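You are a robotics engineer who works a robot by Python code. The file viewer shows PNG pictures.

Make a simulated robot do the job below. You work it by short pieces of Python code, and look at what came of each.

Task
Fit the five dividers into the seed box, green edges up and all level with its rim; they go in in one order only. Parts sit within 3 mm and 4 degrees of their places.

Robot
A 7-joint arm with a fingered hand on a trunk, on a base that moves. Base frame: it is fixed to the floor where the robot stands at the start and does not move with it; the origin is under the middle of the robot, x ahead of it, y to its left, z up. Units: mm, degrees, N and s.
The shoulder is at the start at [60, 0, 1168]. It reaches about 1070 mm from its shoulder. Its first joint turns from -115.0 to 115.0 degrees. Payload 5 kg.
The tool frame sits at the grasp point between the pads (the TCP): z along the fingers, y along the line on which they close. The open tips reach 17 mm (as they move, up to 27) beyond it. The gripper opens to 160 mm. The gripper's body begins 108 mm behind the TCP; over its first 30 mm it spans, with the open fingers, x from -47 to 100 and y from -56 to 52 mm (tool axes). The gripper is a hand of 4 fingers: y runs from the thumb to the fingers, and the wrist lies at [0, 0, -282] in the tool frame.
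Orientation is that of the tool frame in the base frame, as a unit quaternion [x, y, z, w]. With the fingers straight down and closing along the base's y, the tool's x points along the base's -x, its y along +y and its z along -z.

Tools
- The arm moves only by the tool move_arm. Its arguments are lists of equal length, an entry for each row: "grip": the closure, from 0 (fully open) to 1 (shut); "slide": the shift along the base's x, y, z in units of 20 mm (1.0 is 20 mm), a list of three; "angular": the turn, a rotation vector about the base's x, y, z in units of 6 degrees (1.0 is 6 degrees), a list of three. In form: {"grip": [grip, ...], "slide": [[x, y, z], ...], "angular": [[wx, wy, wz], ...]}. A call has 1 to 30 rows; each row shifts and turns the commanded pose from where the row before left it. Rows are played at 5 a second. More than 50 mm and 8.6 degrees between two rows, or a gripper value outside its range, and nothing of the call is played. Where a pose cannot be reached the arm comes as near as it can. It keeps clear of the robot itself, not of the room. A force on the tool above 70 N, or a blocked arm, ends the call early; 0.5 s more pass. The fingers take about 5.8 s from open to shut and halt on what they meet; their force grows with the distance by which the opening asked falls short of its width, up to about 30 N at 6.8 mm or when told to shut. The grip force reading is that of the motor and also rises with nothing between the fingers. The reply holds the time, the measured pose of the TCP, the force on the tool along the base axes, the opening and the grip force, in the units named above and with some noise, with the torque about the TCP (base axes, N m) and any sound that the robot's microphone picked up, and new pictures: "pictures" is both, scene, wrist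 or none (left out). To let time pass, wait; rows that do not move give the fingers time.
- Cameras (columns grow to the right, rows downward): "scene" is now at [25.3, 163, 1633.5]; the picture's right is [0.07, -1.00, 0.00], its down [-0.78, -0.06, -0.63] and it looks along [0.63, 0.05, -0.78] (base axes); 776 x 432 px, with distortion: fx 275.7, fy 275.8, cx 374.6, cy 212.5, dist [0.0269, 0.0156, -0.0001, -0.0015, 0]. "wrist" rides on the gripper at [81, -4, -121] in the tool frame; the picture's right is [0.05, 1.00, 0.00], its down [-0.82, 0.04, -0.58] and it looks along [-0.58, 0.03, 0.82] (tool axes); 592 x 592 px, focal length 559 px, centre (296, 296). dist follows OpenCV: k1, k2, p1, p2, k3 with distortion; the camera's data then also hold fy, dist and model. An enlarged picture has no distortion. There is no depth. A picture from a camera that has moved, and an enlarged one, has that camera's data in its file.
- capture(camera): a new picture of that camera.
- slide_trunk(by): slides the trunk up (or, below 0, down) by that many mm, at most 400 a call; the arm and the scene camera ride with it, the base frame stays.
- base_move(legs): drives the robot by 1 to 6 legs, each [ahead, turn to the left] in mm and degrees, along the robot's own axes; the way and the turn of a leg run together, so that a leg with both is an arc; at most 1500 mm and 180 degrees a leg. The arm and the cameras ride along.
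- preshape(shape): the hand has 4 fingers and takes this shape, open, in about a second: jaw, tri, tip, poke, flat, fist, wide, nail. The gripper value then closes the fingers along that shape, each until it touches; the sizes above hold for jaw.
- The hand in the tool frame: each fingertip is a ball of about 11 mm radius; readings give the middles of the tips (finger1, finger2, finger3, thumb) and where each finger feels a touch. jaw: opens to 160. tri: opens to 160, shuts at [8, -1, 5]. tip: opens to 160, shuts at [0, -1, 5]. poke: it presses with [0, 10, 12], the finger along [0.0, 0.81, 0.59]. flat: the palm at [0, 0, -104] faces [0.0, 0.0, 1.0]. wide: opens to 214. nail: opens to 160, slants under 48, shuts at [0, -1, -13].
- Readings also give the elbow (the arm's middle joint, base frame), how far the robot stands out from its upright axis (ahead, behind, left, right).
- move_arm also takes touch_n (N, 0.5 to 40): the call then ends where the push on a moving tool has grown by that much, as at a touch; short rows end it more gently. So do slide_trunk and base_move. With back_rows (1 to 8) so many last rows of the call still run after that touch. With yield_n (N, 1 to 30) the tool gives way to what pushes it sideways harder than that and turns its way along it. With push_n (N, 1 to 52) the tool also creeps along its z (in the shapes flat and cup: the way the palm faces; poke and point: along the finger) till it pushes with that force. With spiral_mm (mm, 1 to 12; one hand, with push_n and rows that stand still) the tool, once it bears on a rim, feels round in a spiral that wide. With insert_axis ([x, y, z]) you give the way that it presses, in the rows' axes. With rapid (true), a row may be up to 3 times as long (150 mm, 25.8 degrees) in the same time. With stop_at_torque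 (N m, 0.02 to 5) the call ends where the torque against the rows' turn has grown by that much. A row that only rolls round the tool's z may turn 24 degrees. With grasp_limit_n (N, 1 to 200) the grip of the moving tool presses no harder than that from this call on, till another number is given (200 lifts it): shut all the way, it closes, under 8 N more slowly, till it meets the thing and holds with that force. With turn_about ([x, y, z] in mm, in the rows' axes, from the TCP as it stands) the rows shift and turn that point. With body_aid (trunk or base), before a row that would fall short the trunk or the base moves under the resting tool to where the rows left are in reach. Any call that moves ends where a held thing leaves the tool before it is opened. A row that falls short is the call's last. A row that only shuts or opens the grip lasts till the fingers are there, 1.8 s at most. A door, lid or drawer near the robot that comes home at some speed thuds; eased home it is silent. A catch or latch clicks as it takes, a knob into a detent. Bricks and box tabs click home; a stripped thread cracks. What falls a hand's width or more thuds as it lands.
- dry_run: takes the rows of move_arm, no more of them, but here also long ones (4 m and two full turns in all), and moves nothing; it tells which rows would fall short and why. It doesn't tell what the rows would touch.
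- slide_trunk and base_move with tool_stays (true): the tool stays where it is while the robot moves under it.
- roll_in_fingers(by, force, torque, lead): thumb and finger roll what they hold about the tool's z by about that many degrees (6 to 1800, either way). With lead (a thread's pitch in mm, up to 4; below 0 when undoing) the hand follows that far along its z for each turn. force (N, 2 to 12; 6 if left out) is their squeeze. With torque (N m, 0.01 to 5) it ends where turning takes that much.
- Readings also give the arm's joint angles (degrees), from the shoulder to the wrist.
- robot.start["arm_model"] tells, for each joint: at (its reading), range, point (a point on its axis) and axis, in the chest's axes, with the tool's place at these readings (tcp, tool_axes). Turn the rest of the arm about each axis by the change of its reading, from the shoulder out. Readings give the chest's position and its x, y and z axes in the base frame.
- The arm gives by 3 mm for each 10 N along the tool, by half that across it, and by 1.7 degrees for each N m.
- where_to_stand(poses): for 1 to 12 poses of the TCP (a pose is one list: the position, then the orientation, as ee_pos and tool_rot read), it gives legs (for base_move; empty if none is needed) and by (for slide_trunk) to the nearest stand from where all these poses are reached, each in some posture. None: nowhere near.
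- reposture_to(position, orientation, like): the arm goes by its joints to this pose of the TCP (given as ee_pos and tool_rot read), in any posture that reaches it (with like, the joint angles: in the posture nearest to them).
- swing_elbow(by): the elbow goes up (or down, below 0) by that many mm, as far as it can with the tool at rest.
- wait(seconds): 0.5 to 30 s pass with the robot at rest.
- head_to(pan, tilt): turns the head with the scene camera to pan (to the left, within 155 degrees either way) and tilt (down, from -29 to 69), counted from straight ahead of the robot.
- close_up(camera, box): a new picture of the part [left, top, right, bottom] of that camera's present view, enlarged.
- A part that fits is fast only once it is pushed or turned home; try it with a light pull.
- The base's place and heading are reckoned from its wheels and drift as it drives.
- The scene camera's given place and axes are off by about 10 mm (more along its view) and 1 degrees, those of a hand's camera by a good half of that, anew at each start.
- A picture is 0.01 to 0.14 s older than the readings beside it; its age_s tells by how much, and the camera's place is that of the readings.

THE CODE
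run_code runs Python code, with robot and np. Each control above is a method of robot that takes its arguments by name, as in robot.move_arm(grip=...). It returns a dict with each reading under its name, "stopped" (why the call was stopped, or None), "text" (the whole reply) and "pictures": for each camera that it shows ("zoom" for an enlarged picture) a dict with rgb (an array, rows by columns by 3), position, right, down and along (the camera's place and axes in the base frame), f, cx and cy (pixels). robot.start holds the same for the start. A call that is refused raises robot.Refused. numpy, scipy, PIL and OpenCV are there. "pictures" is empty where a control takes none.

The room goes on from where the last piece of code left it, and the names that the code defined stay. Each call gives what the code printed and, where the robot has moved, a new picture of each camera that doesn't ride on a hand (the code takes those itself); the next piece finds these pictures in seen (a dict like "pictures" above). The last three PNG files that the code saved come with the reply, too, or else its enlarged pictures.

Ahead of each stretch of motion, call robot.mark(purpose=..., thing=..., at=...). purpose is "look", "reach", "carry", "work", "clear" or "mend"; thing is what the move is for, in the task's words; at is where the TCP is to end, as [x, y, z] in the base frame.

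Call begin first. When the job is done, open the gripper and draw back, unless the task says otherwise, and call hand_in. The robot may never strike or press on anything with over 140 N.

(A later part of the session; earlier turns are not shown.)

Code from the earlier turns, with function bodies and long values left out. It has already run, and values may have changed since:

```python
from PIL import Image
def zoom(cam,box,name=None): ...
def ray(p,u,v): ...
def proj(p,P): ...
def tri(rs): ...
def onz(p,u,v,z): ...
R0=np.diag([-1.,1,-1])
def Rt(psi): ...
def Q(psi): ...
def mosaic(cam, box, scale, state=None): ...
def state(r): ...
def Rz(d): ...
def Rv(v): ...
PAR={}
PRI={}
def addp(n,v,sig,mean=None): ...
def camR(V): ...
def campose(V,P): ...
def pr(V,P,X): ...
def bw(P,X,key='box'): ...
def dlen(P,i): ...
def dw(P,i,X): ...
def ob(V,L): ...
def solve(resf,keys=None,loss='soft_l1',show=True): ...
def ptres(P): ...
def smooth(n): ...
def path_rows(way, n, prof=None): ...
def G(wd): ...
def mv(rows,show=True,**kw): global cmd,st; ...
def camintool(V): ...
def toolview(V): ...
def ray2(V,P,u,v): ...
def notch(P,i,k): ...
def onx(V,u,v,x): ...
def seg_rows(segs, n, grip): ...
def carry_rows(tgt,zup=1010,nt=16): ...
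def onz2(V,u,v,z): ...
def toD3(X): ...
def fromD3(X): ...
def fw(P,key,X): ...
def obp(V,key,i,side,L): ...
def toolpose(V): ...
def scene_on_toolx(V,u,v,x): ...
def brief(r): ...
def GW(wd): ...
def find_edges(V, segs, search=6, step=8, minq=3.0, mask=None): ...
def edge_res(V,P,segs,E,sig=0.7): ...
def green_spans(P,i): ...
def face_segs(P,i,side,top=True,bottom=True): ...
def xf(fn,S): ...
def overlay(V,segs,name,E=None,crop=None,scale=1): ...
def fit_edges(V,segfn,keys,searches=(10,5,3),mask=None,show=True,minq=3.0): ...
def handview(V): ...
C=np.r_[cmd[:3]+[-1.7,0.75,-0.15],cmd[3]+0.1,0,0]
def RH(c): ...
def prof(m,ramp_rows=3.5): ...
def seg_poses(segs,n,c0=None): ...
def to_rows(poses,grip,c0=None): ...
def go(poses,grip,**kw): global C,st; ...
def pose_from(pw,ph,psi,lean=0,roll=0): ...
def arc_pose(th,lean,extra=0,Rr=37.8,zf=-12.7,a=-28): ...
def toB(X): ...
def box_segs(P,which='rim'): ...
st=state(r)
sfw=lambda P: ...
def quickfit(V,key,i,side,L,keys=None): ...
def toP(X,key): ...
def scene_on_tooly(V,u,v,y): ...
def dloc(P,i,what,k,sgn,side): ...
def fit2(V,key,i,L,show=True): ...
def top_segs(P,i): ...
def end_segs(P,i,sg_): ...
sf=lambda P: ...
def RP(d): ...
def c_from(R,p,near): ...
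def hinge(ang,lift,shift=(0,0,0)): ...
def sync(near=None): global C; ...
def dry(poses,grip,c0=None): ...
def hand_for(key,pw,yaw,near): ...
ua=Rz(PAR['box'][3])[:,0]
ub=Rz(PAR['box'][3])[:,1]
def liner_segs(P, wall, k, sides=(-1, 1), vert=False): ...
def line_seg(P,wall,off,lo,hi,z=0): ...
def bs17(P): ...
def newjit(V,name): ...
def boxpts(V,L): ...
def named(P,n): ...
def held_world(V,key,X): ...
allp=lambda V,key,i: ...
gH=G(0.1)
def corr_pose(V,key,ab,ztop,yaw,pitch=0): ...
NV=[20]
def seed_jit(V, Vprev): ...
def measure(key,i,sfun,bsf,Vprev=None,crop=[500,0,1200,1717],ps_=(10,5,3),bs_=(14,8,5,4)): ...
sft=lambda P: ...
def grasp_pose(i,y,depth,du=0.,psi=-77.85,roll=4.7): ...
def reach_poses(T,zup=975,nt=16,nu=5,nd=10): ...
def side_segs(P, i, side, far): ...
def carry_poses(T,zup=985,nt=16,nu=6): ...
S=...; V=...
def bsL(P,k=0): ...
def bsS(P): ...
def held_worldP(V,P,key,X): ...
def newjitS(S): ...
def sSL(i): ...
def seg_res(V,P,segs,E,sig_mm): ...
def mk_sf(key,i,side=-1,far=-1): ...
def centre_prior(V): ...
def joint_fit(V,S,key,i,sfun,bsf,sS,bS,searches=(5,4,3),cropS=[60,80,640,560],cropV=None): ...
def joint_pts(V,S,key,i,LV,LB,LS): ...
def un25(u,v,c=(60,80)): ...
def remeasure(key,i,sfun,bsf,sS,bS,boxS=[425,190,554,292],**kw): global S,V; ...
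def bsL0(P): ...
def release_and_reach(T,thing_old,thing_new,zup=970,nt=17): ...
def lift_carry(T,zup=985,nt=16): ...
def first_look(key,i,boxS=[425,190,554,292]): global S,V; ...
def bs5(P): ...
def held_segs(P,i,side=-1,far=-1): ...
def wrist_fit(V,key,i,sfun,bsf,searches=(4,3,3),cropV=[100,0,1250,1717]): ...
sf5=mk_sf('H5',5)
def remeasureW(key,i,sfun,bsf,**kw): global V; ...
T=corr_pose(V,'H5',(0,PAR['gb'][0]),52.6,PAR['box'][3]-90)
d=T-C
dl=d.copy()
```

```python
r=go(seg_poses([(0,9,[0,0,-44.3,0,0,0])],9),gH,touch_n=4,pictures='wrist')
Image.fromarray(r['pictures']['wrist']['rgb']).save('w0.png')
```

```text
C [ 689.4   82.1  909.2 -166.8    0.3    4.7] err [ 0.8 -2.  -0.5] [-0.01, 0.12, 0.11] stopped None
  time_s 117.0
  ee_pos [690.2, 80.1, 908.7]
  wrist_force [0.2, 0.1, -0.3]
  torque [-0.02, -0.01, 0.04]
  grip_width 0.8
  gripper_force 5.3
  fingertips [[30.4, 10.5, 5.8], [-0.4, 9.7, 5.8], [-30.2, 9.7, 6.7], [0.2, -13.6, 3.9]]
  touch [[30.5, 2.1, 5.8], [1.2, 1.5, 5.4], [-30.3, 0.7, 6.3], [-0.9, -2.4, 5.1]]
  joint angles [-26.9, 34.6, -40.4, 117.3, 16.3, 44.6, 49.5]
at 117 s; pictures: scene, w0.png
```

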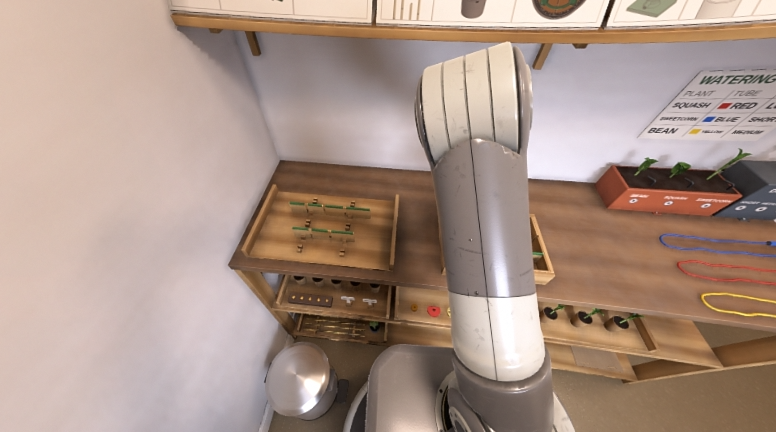

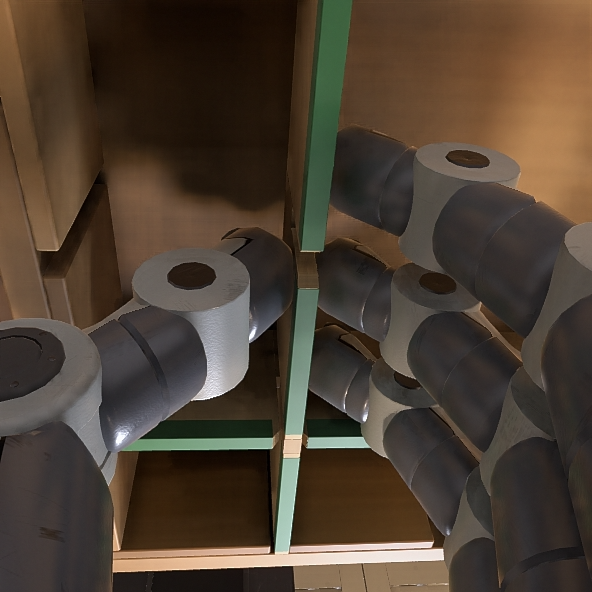

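```python
release_and_reach(grasp_pose(4,6.5,14.5,-0.7),'third divider (short, one notch each way)','fourth divider (long, far grooves)',nt=15)
```

```text
C [ 689.4   82.1  909.2 -166.8    0.3    4.7] err [ 0.9 -2.  -0.6] [-0.14, 0.22, -0.01] stopped None
  time_s 118.2
  ee_pos [690.3, 80.1, 908.6]
  wrist_force [0.5, -1.2, -0.1]
  mean force [-0.24, -0.05, 0.04]
  torque [0.01, 0.02, 0.02]
  grip_width 12.9
  gripper_force 0.0
  fingertips [[30.0, 17.4, 7.3], [0.2, 17.9, 6.2], [-29.8, 16.6, 7.2], [-0.2, -19.9, 4.9]]
  joint angles [-26.9, 34.6, -40.4, 117.3, 16.3, 44.6, 49.5]
max step 38.0 7.5
every row is in reach
C [656.1 533.  909.2 -77.9  -0.    4.7] err [-0.5 -2.9 -0.5] [0.06, 0.22, -0.2] stopped None
  time_s 123.5
  ee_pos [655.6, 530.1, 908.7]
  wrist_force [-0.5, -0.3, -0.3]
  torque [0.03, 0.0, 0.0]
  grip_width 13.3
  gripper_force 0.0
  fingertips [[30.0, 17.4, 7.3], [0.2, 17.9, 6.2], [-29.8, 16.6, 7.2], [-0.2, -19.9, 4.9]]
  joint angles [-44.7, 47.8, -15.2, 81.6, -3.8, 56.6, 15.3]
at 124 s; pictures: scene, w0.png, t2.png
```

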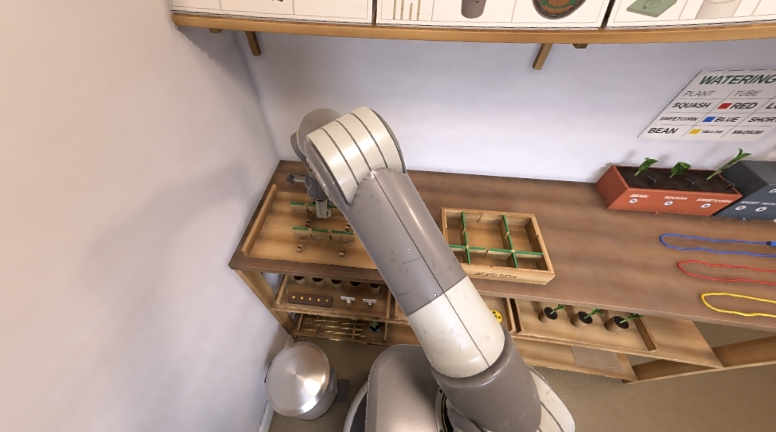

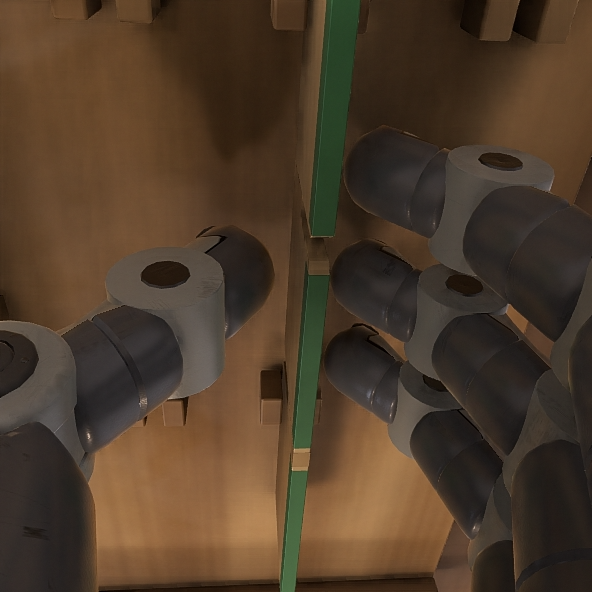

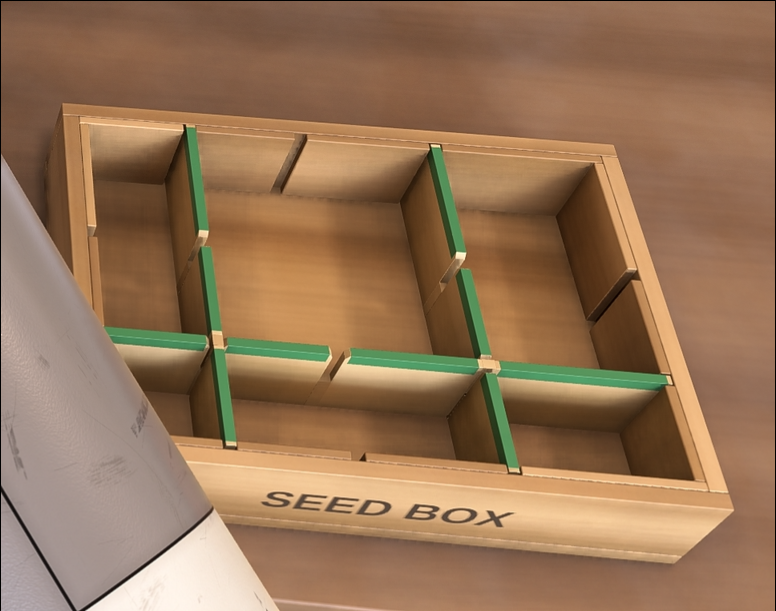

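```python
r=go([C,C],[G(3.3),gH],grasp_limit_n=5)
addp('H4',[4.5,0.8,11,89.8,4.7,0.5],np.array([3,3,3,3,2,2.]))
T=hand_for('H4',bw(PAR,[PAR['ga'][1]+2.6,2.8,58.5])[0],PAR['box'][3]+0.2,-78);print(T)
robot.mark(purpose='carry',thing='fourth divider (long, far grooves)',at=(T[:3]-[0,0,57]).tolist())
ps=lift_carry(T,nt=16)
if all(t is not None for t in r.get('touch',[None])) and 3.5<r['gripper_force']<7 and dry(ps,gH):
    r=go(ps,gH);first_look('H4',4)
```

```text
C [656.1 533.  909.2 -77.9  -0.    4.7] err [-0.3 -2.6 -0.4] [-0.02, 0.13, -0.2] stopped None
  time_s 125.1
  ee_pos [655.8, 530.4, 908.8]
  wrist_force [0.7, -0.3, -0.3]
  mean force [0.24, 0.12, 0.34]
  torque [0.0, -0.03, 0.04]
  grip_width 1.9
  gripper_force 5.1
  fingertips [[30.1, 11.1, 5.8], [-0.1, 11.4, 5.3], [-29.7, 11.1, 6.5], [0.0, -13.9, 4.7]]
  touch [[30.2, 1.5, 5.5], [0.6, 2.0, 7.0], [-29.6, 1.9, 6.0], [-0.2, -3.4, 4.2]]
  joint angles [-44.7, 47.8, -15.2, 81.6, -3.8, 56.6, 15.4]
[718.2  11.1 966.7 -77.1   0.5   4.7]
max step 40.7 0.1
every row is in reach
C [718.2  11.1 966.7 -77.1   0.5   4.7] err [ 1.6 -2.  -2. ] [-0.4, -0.1, -0.29] stopped None
  time_s 130.6
  ee_pos [719.8, 9.1, 964.7]
  wrist_force [-0.8, -0.9, -0.7]
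  torque [0.03, -0.02, -0.05]
  grip_width 1.9
  gripper_force 4.8
  fingertips [[30.1, 11.1, 5.8], [-0.1, 11.4, 5.3], [-29.7, 11.1, 6.5], [0.0, -13.9, 4.7]]
  touch [[29.9, 2.1, 5.9], [0.6, 2.1, 6.0], [-29.7, 2.2, 6.6], [0.0, -3.0, 5.2]]
  joint angles [-0.9, 24.0, -22.4, 115.2, 3.5, 45.0, -40.5]
at 131 s; pictures: scene, t.png, t2.png
```

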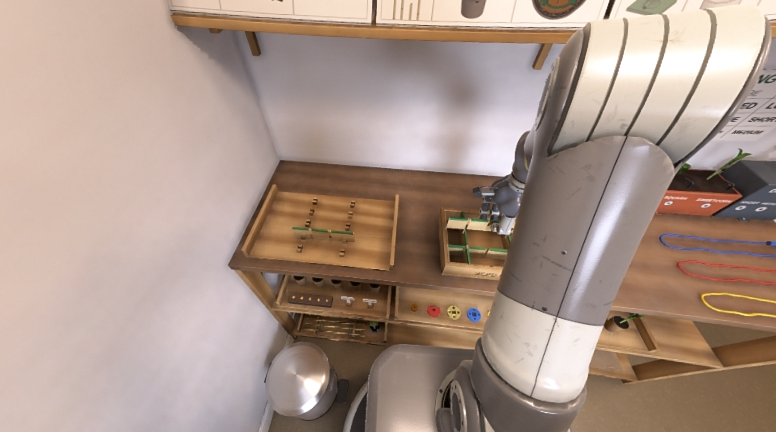

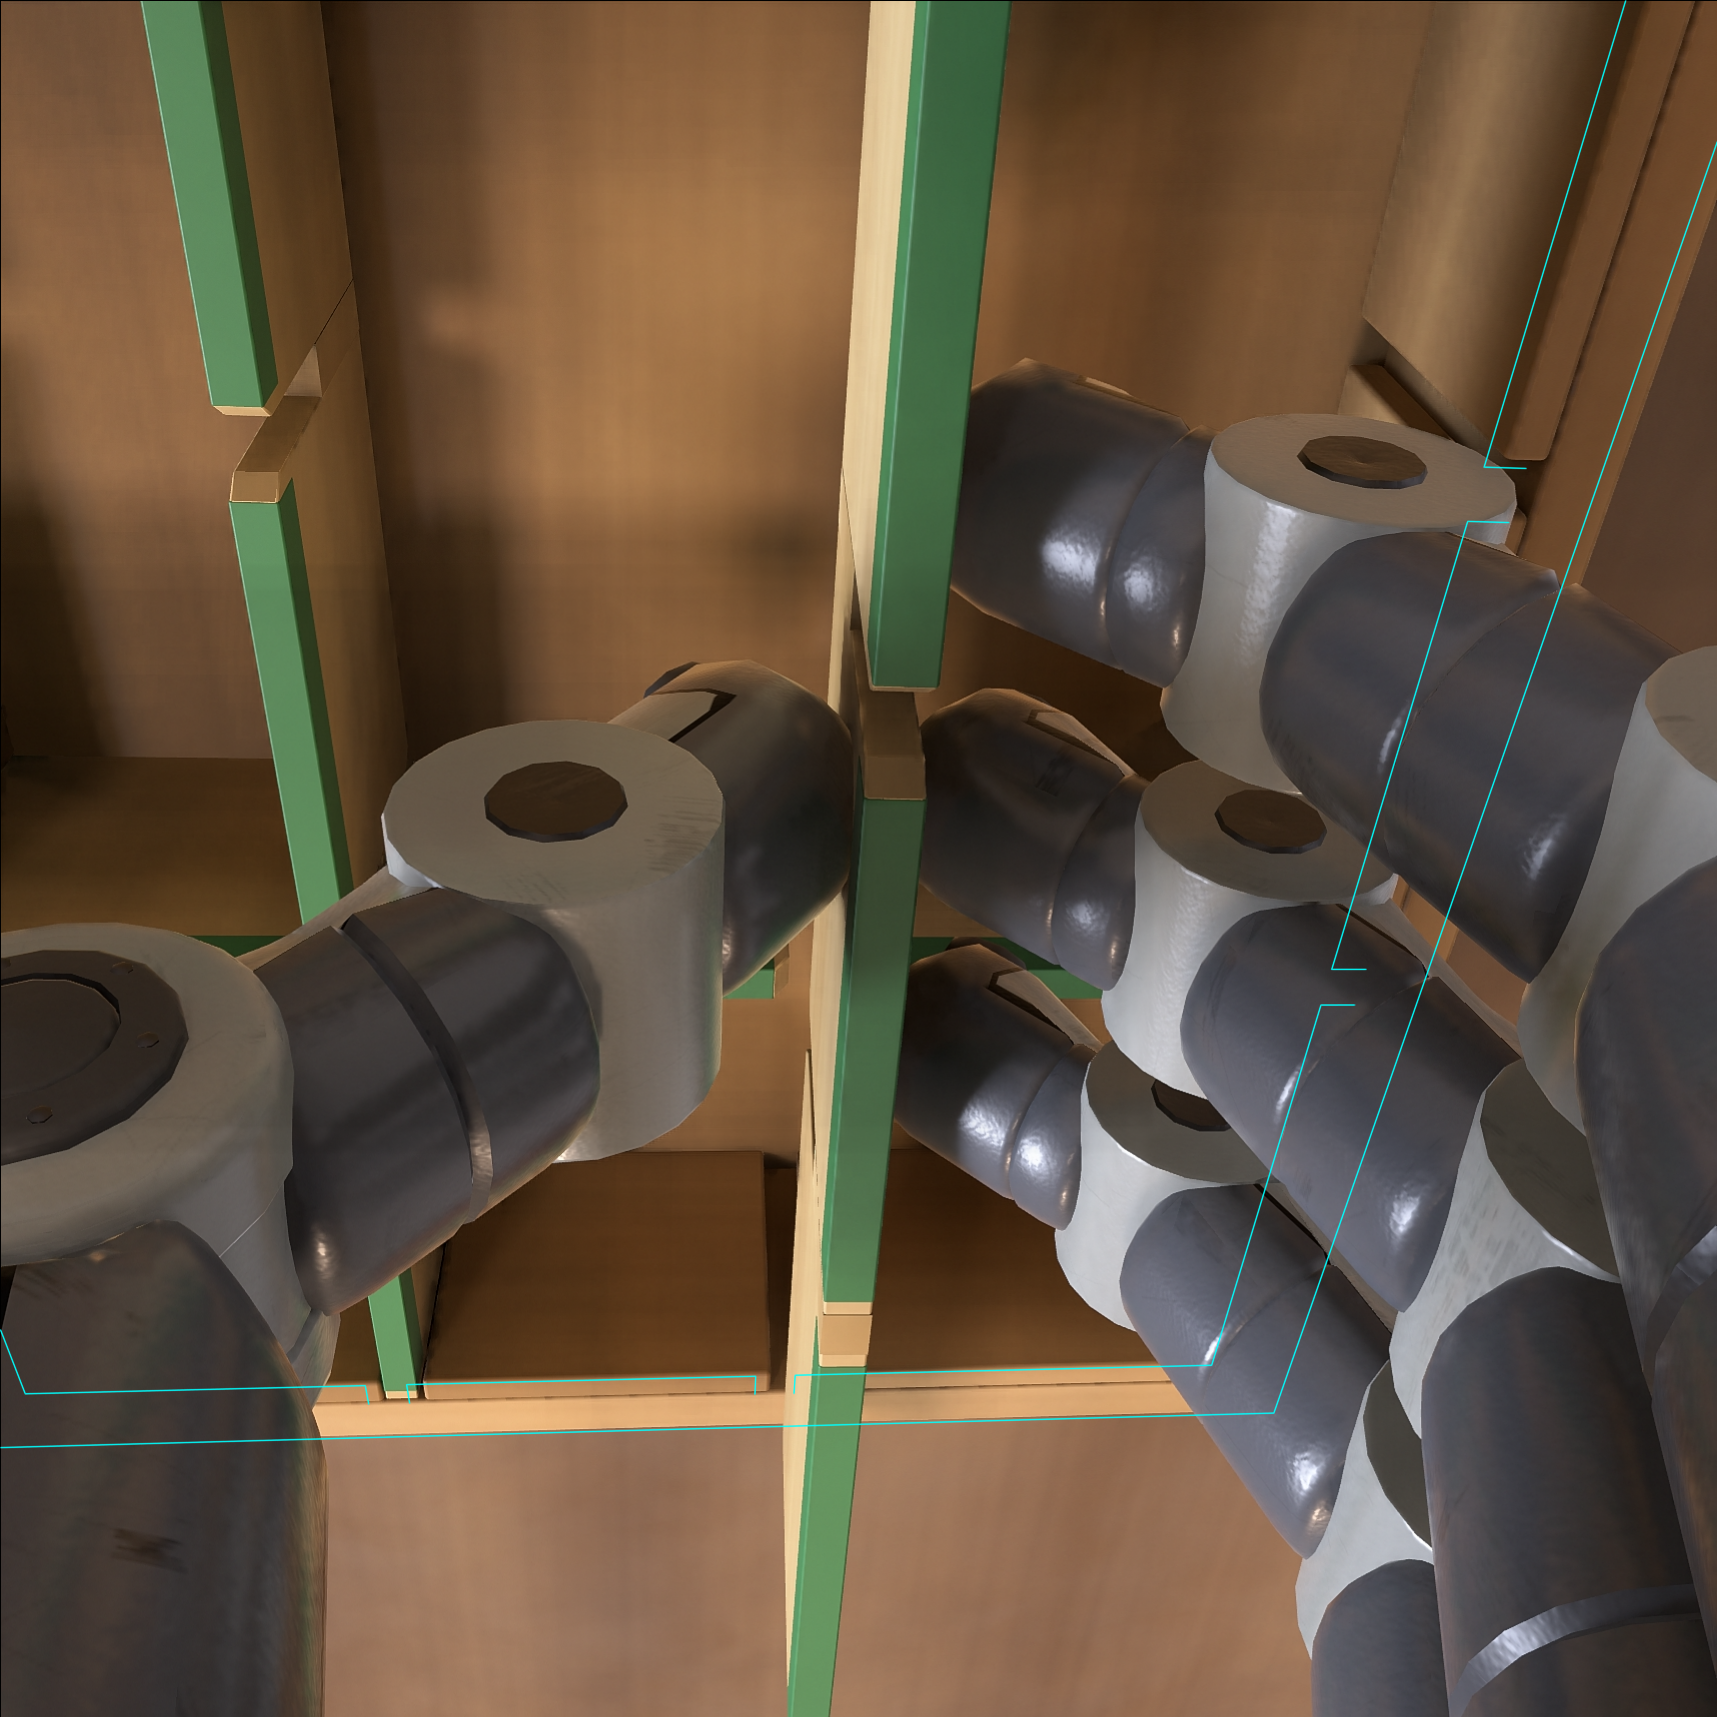

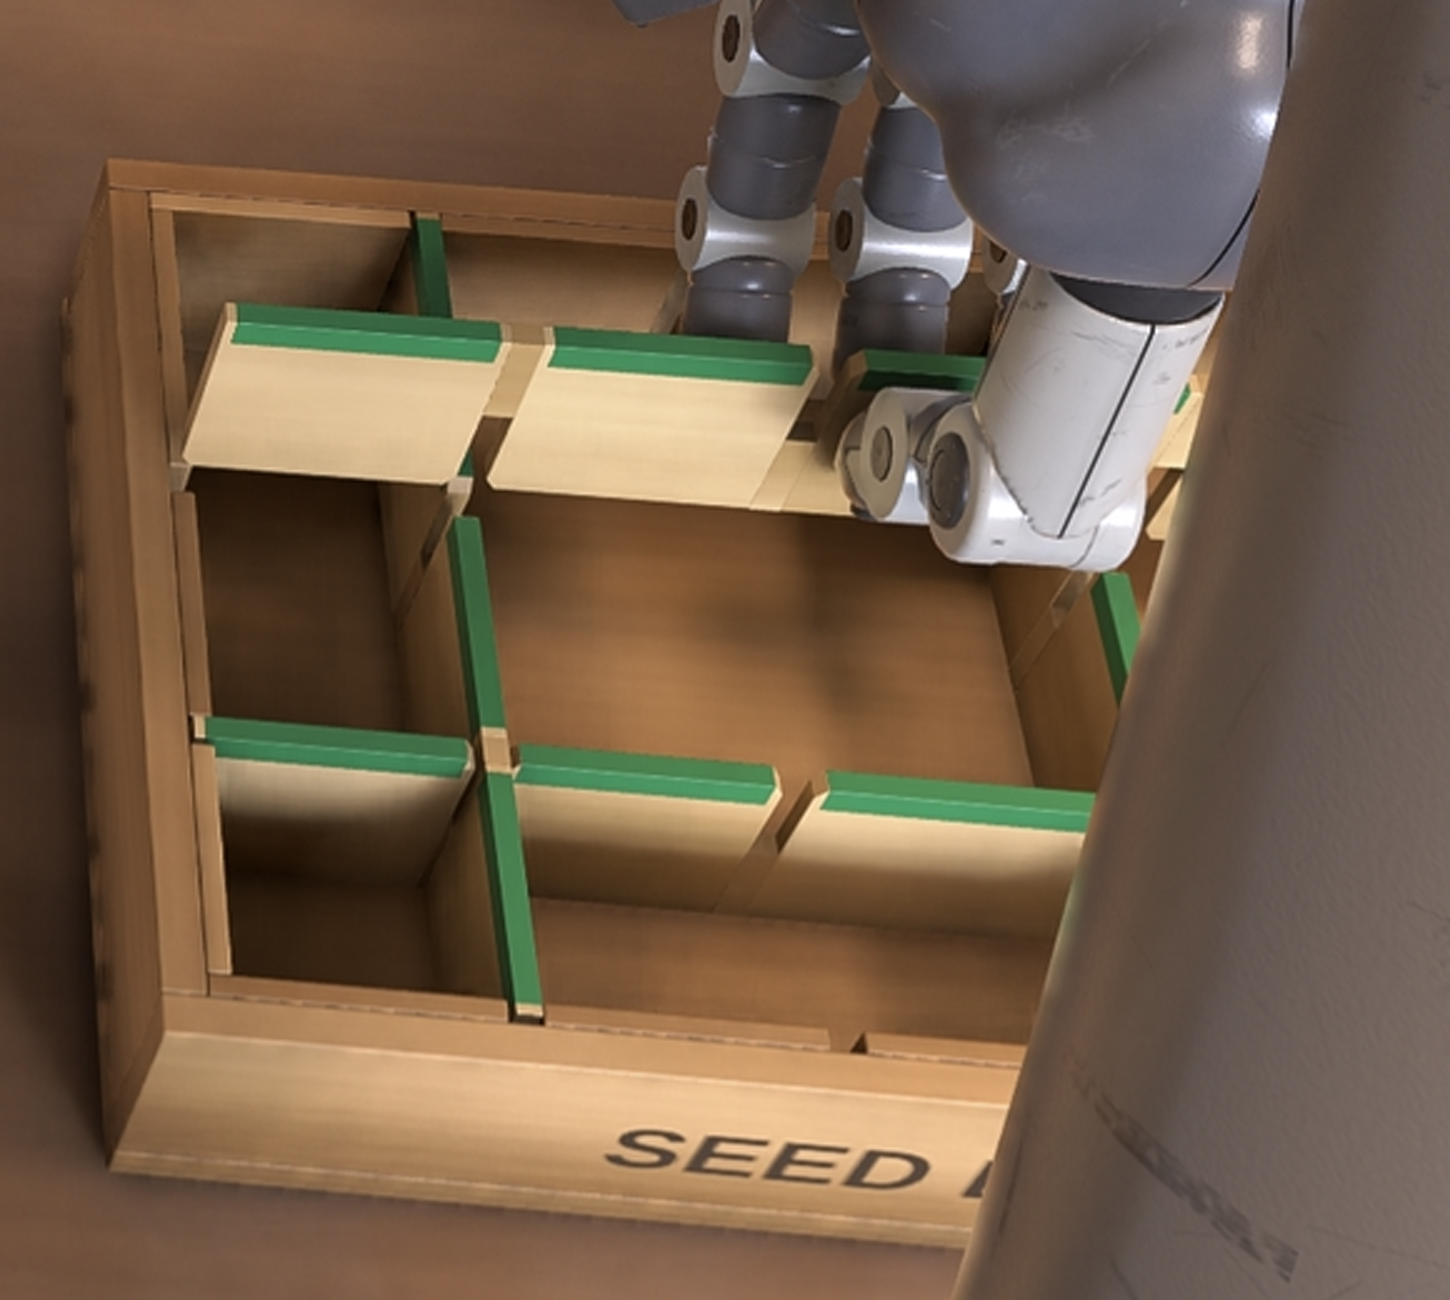

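```python
def bs4(P):
    S_=liner_segs(P,'F',1,(1,))+line_seg(P,'F','o',10,48)+line_seg(P,'F','o',-50,-44)+line_seg(P,'F','i',25,60)+line_seg(P,'F','i',-44,-37)+line_seg(P,'F','l',25,60)+line_seg(P,'F','l',25,60,1)+liner_segs(P,'F',1,(1,),True)
    S_+=line_seg(P,'R','o',-50,16)+line_seg(P,'R','o',35,82)+line_seg(P,'R','i',-34,16)+line_seg(P,'R','i',35,80)+line_seg(P,'R','l',-34,16)+line_seg(P,'R','l',35,78)+line_seg(P,'R','l',-5,16,1)+liner_segs(P,'R',1,(-1,),True)+liner_segs(P,'R',1,(-1,))+liner_segs(P,'R',0,(1,))
    return xf(lambda X:bw(P,X),np.array(S_))
def bsS4(P):
    S_=line_seg(P,'N','o',-5,148)+line_seg(P,'F','o',30,148)+line_seg(P,'L','o',-108,108)+line_seg(P,'L','i',-98,-45)+line_seg(P,'L','i',-35,17)+line_seg(P,'L','i',28,98)+line_seg(P,'F','i',30,138)+line_seg(P,'N','i',-5,138)+line_seg(P,'L','l',-93,-46)+line_seg(P,'L','l',-35,17)+line_seg(P,'L','l',45,93)
    S_+=liner_segs(P,'L',0,(-1,))+liner_segs(P,'L',1,(-1,))
    return xf(lambda X:bw(P,X),np.array(S_))
sf4=mk_sf('H4',4)
for s_ in (3,2):
    E=find_edges(S,bsS4(PAR),s_,step=3);solve(lambda P:seg_res(S,P,bsS4(P),E,0.3),[S['jit']],loss=None,show=False)
cS=(60,40)
joint_pts(V,S,'H4',4,[('g0',1,1,(873,686),(938,687)),('g0',1,-1,(865,798),(925,800)),('g0',2,1,(824,1301),(871,1302)),('g0',2,-1,(819,1366),(865,1367)),('nb',1,1,(843,463),None)],
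 [(('gF',1,1),(1547,460)),(('gR',1,-1),(770,1390)),(('gR',0,1),(425,1399)),(('gRb',1,-1),(762,1151))],
 [(('gend',0,1,-1),un25(229,343,cS)),(('g1',0,1,-1),un25(493,363,cS)),(('g1',0,-1,-1),un25(547,366,cS)),(('g1',1,1,-1),un25(803,386,cS))])
joint_fit(V,S,'H4',4,sf4,bs4,sSL(4),bsS4,cropV=[300,0,1717,1717],cropS=[90,130,400,330])
```

```text
pts rms 0.36 [ 4.4  0.1 10.8 89.8  3.4  0.1]
H4 [4.47, 0.07, 10.73, 89.79, 3.48, 0.11] +- [0.15, 0.03, 0.2, 0.02, 0.05, 0.1]
j34 [-0.98, -1.07, -1.23, -0.25, -0.02, -0.21] +- [0.39, 0.23, 0.32, 0.07, 0.08, 0.06]
js35 [-0.76, 0.08, -0.23, 0.03, 0.04, -0.06] +- [0.53, 0.51, 0.58, 0.04, 0.03, 0.04]
[(384, 0.58), (426, 0.53), (369, 0.6), (227, 0.15)]
[[25.11, 138.92, 3.93], [23.14, -139.69, 8.14], [24.09, 139.68, 53.91], [22.13, -138.92, 58.13]] [-40.1  22.1] [ 80.3  20.2 -52.1]
at 131 s; pictures: t.png, t2.png
```

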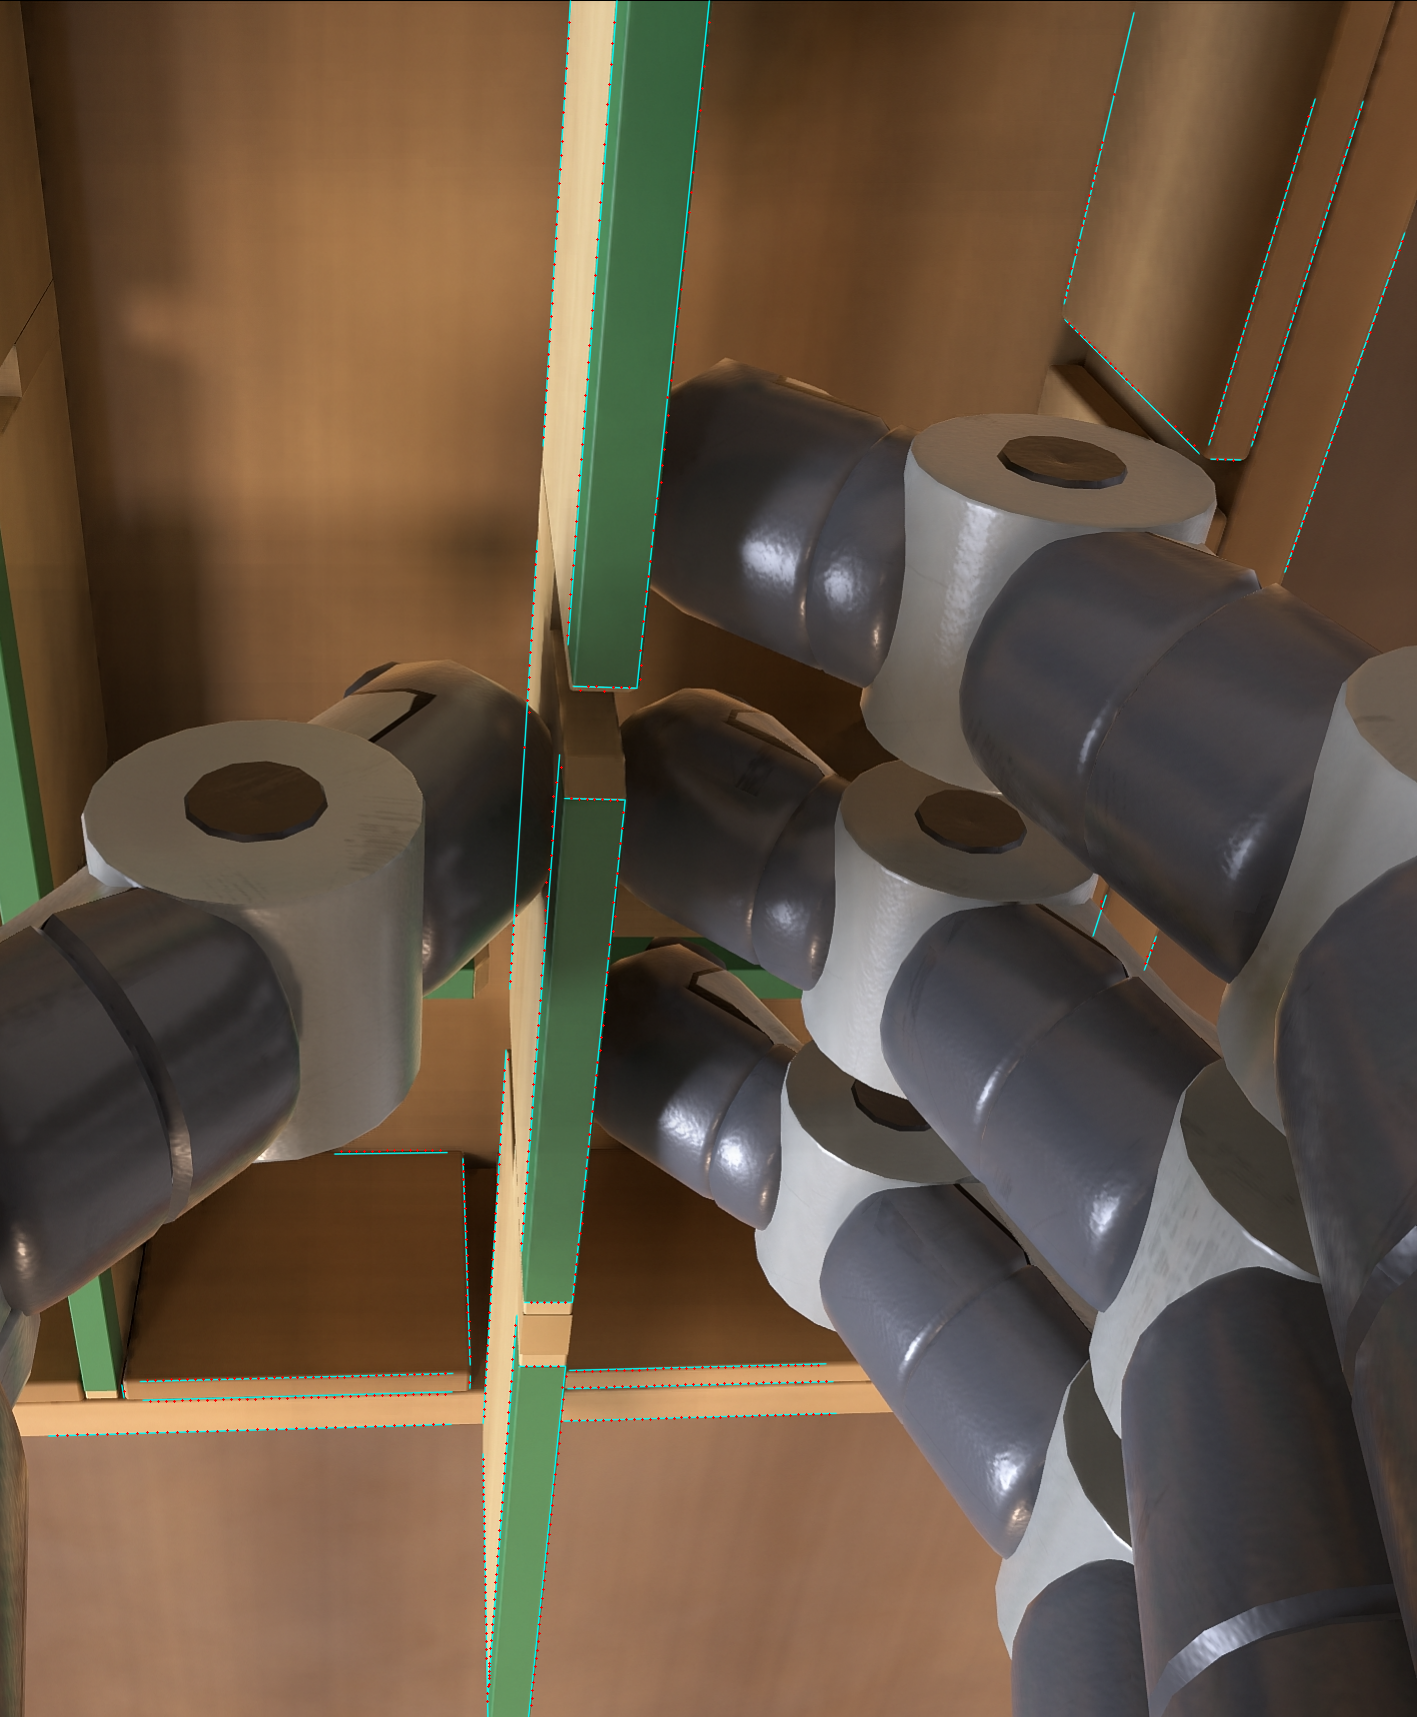

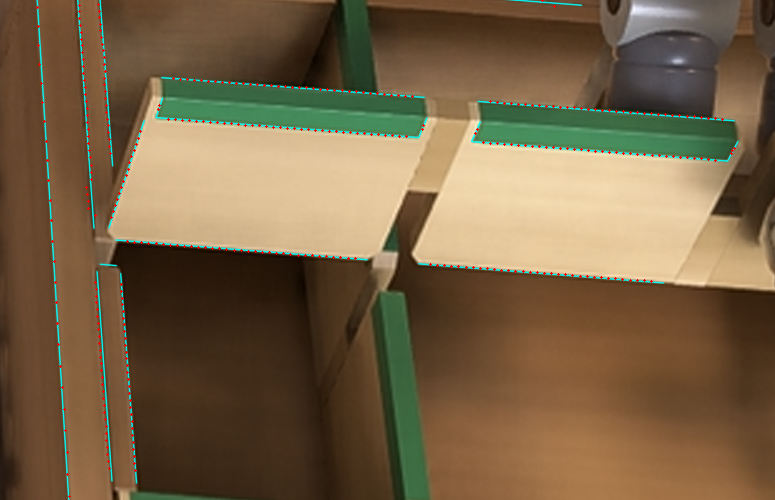

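```python
PRI['H4']=(PAR['H4'].copy(),np.array([.5,1,.5,1,1,.3]))
T=corr_pose(V,'H4',(PAR['ga'][1],0),52.4,PAR['box'][3]);d=T-C;print(d)
dl=d.copy();dl[2]=0
r=go(seg_poses([(0,3,dl),(2,5,[0,0,d[2],0,0,0])],5),gH)
kw4=dict(cropV=[600,900,1100,1717],cropS=[90,130,400,330])
remeasure('H4',4,sf4,bs4,sSL(4),bsS4,**kw4)
```

```text
[-1.2 -0.5 -3.6  0.4 -0.9 -1.2]
C [717.   10.6 963.2 -76.7  -0.4   3.5] err [ 0.9 -2.2 -1.8] [-0.11, -0.11, -0.16] stopped None
  time_s 131.9
  ee_pos [717.9, 8.4, 961.4]
  wrist_force [-0.4, 0.4, 0.1]
  torque [0.01, -0.02, 0.0]
  grip_width 1.9
  gripper_force 5.1
  fingertips [[30.1, 11.1, 5.8], [-0.1, 11.4, 5.3], [-29.7, 11.1, 6.5], [0.0, -13.9, 4.7]]
  touch [[29.9, 1.7, 5.6], [0.6, 1.8, 6.7], [-30.6, 2.2, 5.6], [0.7, -3.9, 4.7]]
  joint angles [0.4, 24.7, -21.7, 114.4, 3.9, 46.8, -42.5]
H4 [4.56, 0.07, 10.63, 89.79, 3.49, 0.08] +- [0.13, 0.03, 0.18, 0.02, 0.05, 0.09]
j36 [-1.1, -2.11, -2.02, -0.16, -0.01, -0.26] +- [0.37, 0.23, 0.31, 0.07, 0.07, 0.06]
js37 [-0.82, 0.1, -0.17, 0.03, 0.03, -0.06] +- [0.52, 0.51, 0.58, 0.04, 0.03, 0.04]
[(384, 0.58), (421, 0.53), (370, 0.58), (227, 0.14)]
[[21.59, 139.22, 3.38], [21.51, -139.42, 2.06], [21.49, 138.98, 53.38], [21.41, -139.66, 52.06]] [-40.1  22.1] [ 80.3  20.2 -52.1]
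at 132 s; pictures: scene, t.png, t2.png
```

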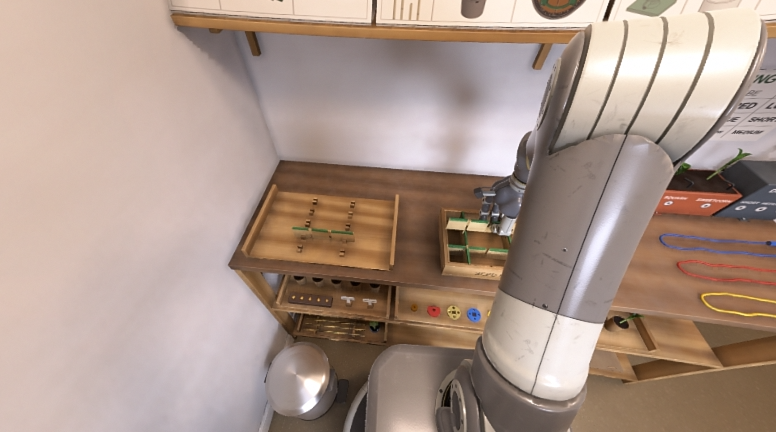

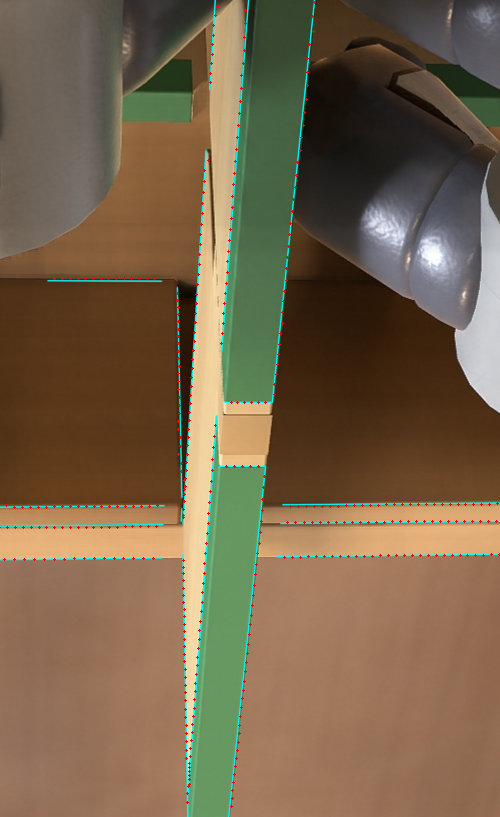

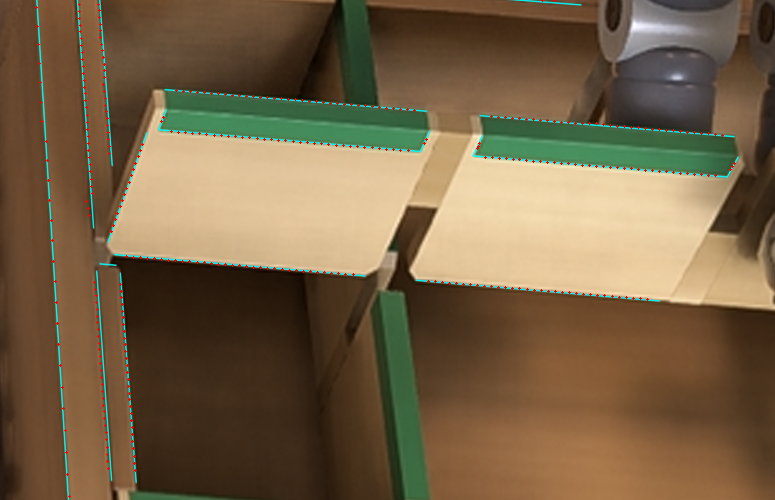

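```python
r=go(seg_poses([(0,1,[*(0.45*ua),0,0,0]),(1,5,[0,0,-8,0,0,0])],5),gH,touch_n=3)
PRI['H4']=(PAR['H4'].copy(),np.array([2,2,2,2,2,2.]))
remeasure('H4',4,sf4,bs4,sSL(4),bsS4,**kw4)
```

```text
C [717.4  10.7 955.2 -76.7  -0.4   3.5] err [ 0.6 -1.2 -0.9] [-0.11, -0.11, -0.16] stopped None
  time_s 133.1
  ee_pos [718.0, 9.5, 954.3]
  wrist_force [0.0, -0.7, -0.9]
  torque [-0.02, 0.02, 0.01]
  grip_width 1.9
  gripper_force 4.5
  fingertips [[30.1, 11.1, 5.8], [-0.1, 11.4, 5.3], [-29.7, 11.1, 6.5], [0.0, -13.9, 4.7]]
  touch [[30.0, 2.1, 5.8], [1.0, 1.7, 5.9], [-29.8, 2.0, 6.0], [0.6, -3.1, 4.9]]
  joint angles [0.7, 25.5, -21.3, 114.5, 4.7, 45.7, -42.6]
H4 [4.55, 0.06, 10.68, 89.79, 3.46, 0.12] +- [0.15, 0.03, 0.2, 0.02, 0.05, 0.1]
j38 [-0.77, 0.1, -0.45, -0.1, -0.02, -0.4] +- [0.39, 0.23, 0.32, 0.07, 0.08, 0.06]
js39 [-0.61, 0.09, -0.41, 0.03, 0.04, -0.06] +- [0.54, 0.51, 0.6, 0.04, 0.03, 0.04]
[(383, 0.5), (405, 0.6), (368, 0.62), (223, 0.19)]
[[22.04, 139.5, -3.99], [21.7, -139.14, -5.62], [21.95, 139.2, 46.01], [21.6, -139.43, 44.38]] [-40.1  22.1] [ 80.3  20.2 -52.1]
at 133 s; pictures: scene, t.png, t2.png
```

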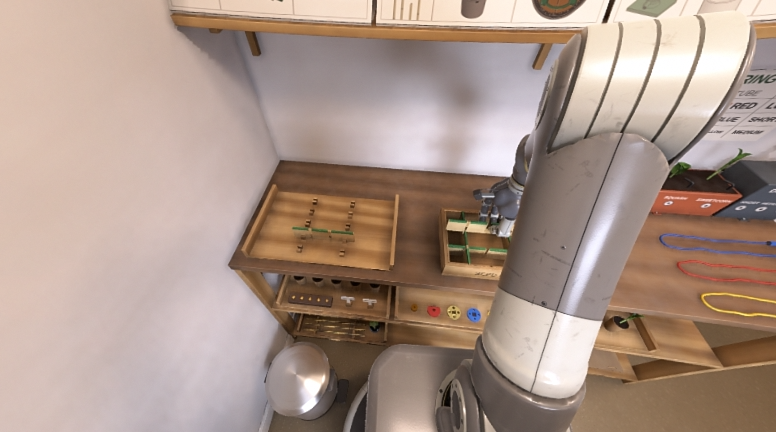

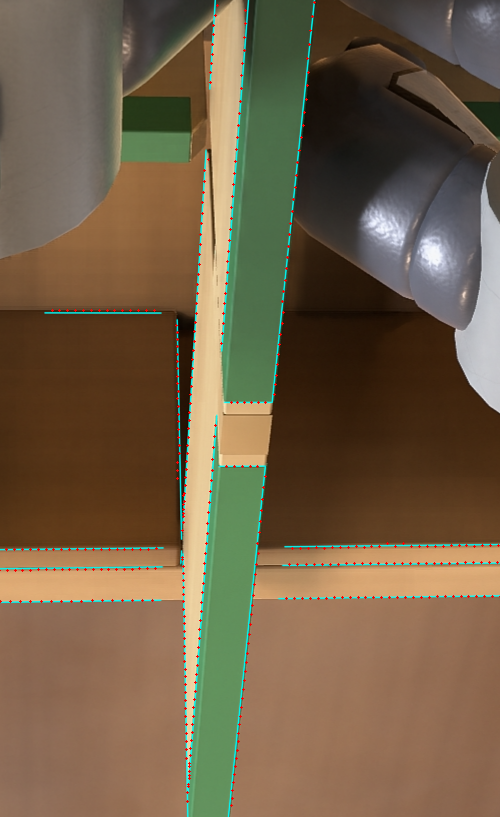

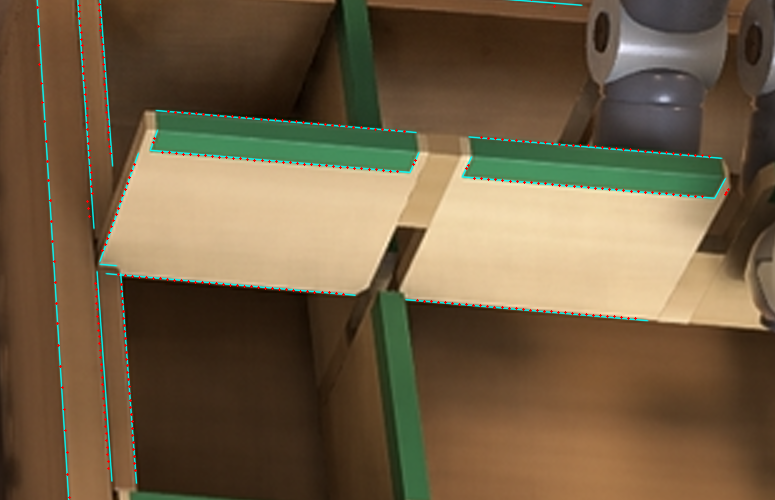

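```python
r=go(seg_poses([(0,9,[0,0,-44.5,0,0.2,0])],9),gH,touch_n=4,pictures='wrist')
Image.fromarray(r['pictures']['wrist']['rgb']).save('w0.png')
zz=zoom('scene',[430,205,530,285],'t2.png')
```

```text
C [717.4  10.7 910.7 -76.7  -0.2   3.5] err [ 0.3 -0.3 -0.9] [0.08, -0.06, -0.16] stopped None
  time_s 135.6
  ee_pos [717.7, 10.4, 909.8]
  wrist_force [0.2, -0.2, 0.1]
  torque [0.01, 0.0, -0.03]
  grip_width 1.9
  gripper_force 5.1
  fingertips [[30.1, 11.1, 5.8], [-0.1, 11.4, 5.3], [-29.7, 11.1, 6.5], [0.0, -13.9, 4.7]]
  touch [[30.4, 2.1, 5.9], [-0.3, 1.9, 5.1], [-30.3, 2.1, 5.8], [0.0, -3.0, 5.3]]
  joint angles [2.8, 30.2, -18.8, 115.4, 9.3, 39.4, -43.3]
at 136 s; pictures: scene, w0.png, t2.png
```

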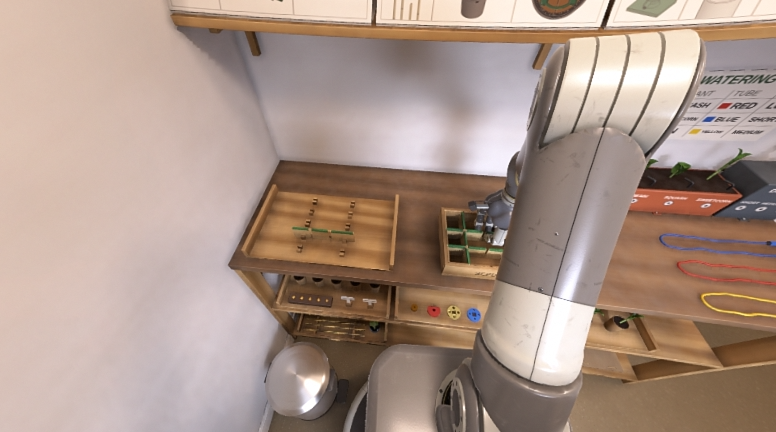

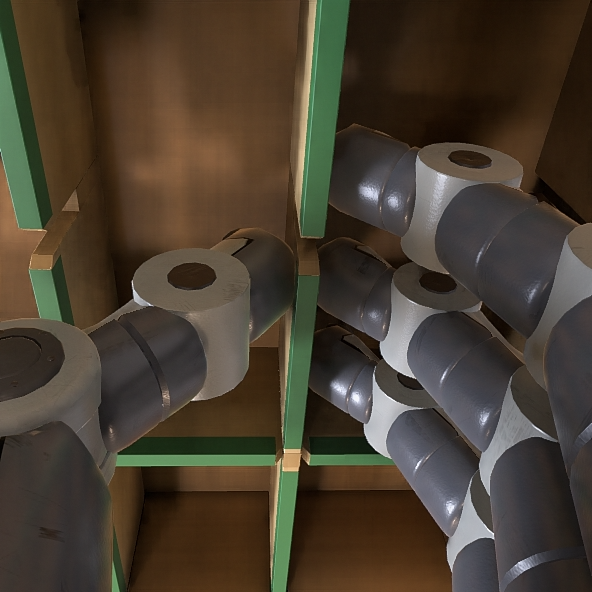

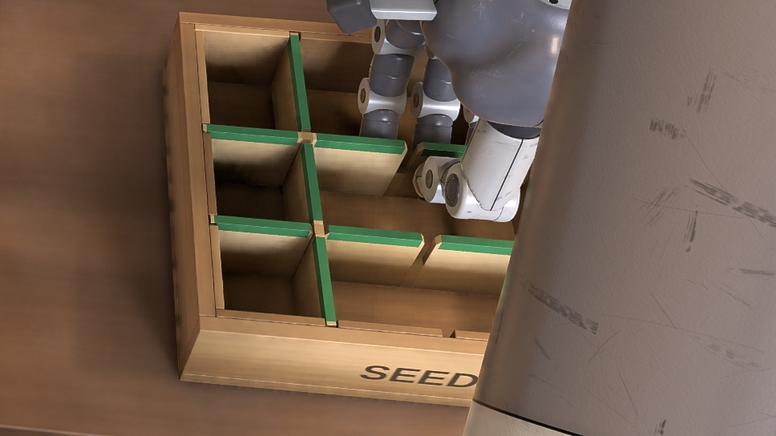

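```python
release_and_reach(grasp_pose(2,-4,13,0.0),'fourth divider (long, far grooves)','last divider (short, both notches down)',nt=15)
```

```text
C [717.4  10.7 910.7 -76.7  -0.2   3.5] err [ 0.7 -0.7 -0.7] [0.08, -0.06, -0.16] stopped None
  time_s 136.8
  ee_pos [718.1, 10.0, 910.0]
  wrist_force [0.2, -0.3, -0.6]
  mean force [0.33, 0.31, 0.19]
  torque [0.01, 0.01, 0.04]
  grip_width 12.8
  gripper_force 0.0
  fingertips [[29.8, 16.8, 6.1], [0.0, 17.6, 6.7], [-29.9, 18.2, 6.3], [-0.2, -19.9, 3.7]]
  joint angles [2.8, 30.1, -18.8, 115.4, 9.3, 39.4, -43.3]
max step 43.3 0.1
every row is in reach
C [561.  502.  910.7 -77.8   0.    4.7] err [ 0.7 -0.6 -0.8] [-0.03, 0.13, 0.12] stopped None
  time_s 142.1
  ee_pos [561.7, 501.4, 909.9]
  wrist_force [-0.4, -0.7, -0.1]
  torque [0.01, -0.01, -0.02]
  grip_width 12.9
  gripper_force 0.1
  fingertips [[29.8, 16.8, 6.1], [0.0, 17.6, 6.7], [-29.9, 18.2, 6.3], [-0.2, -19.9, 3.7]]
  joint angles [-52.0, 38.0, -15.5, 100.3, -2.0, 46.2, 22.9]
at 142 s; pictures: scene, w0.png, t2.png
```

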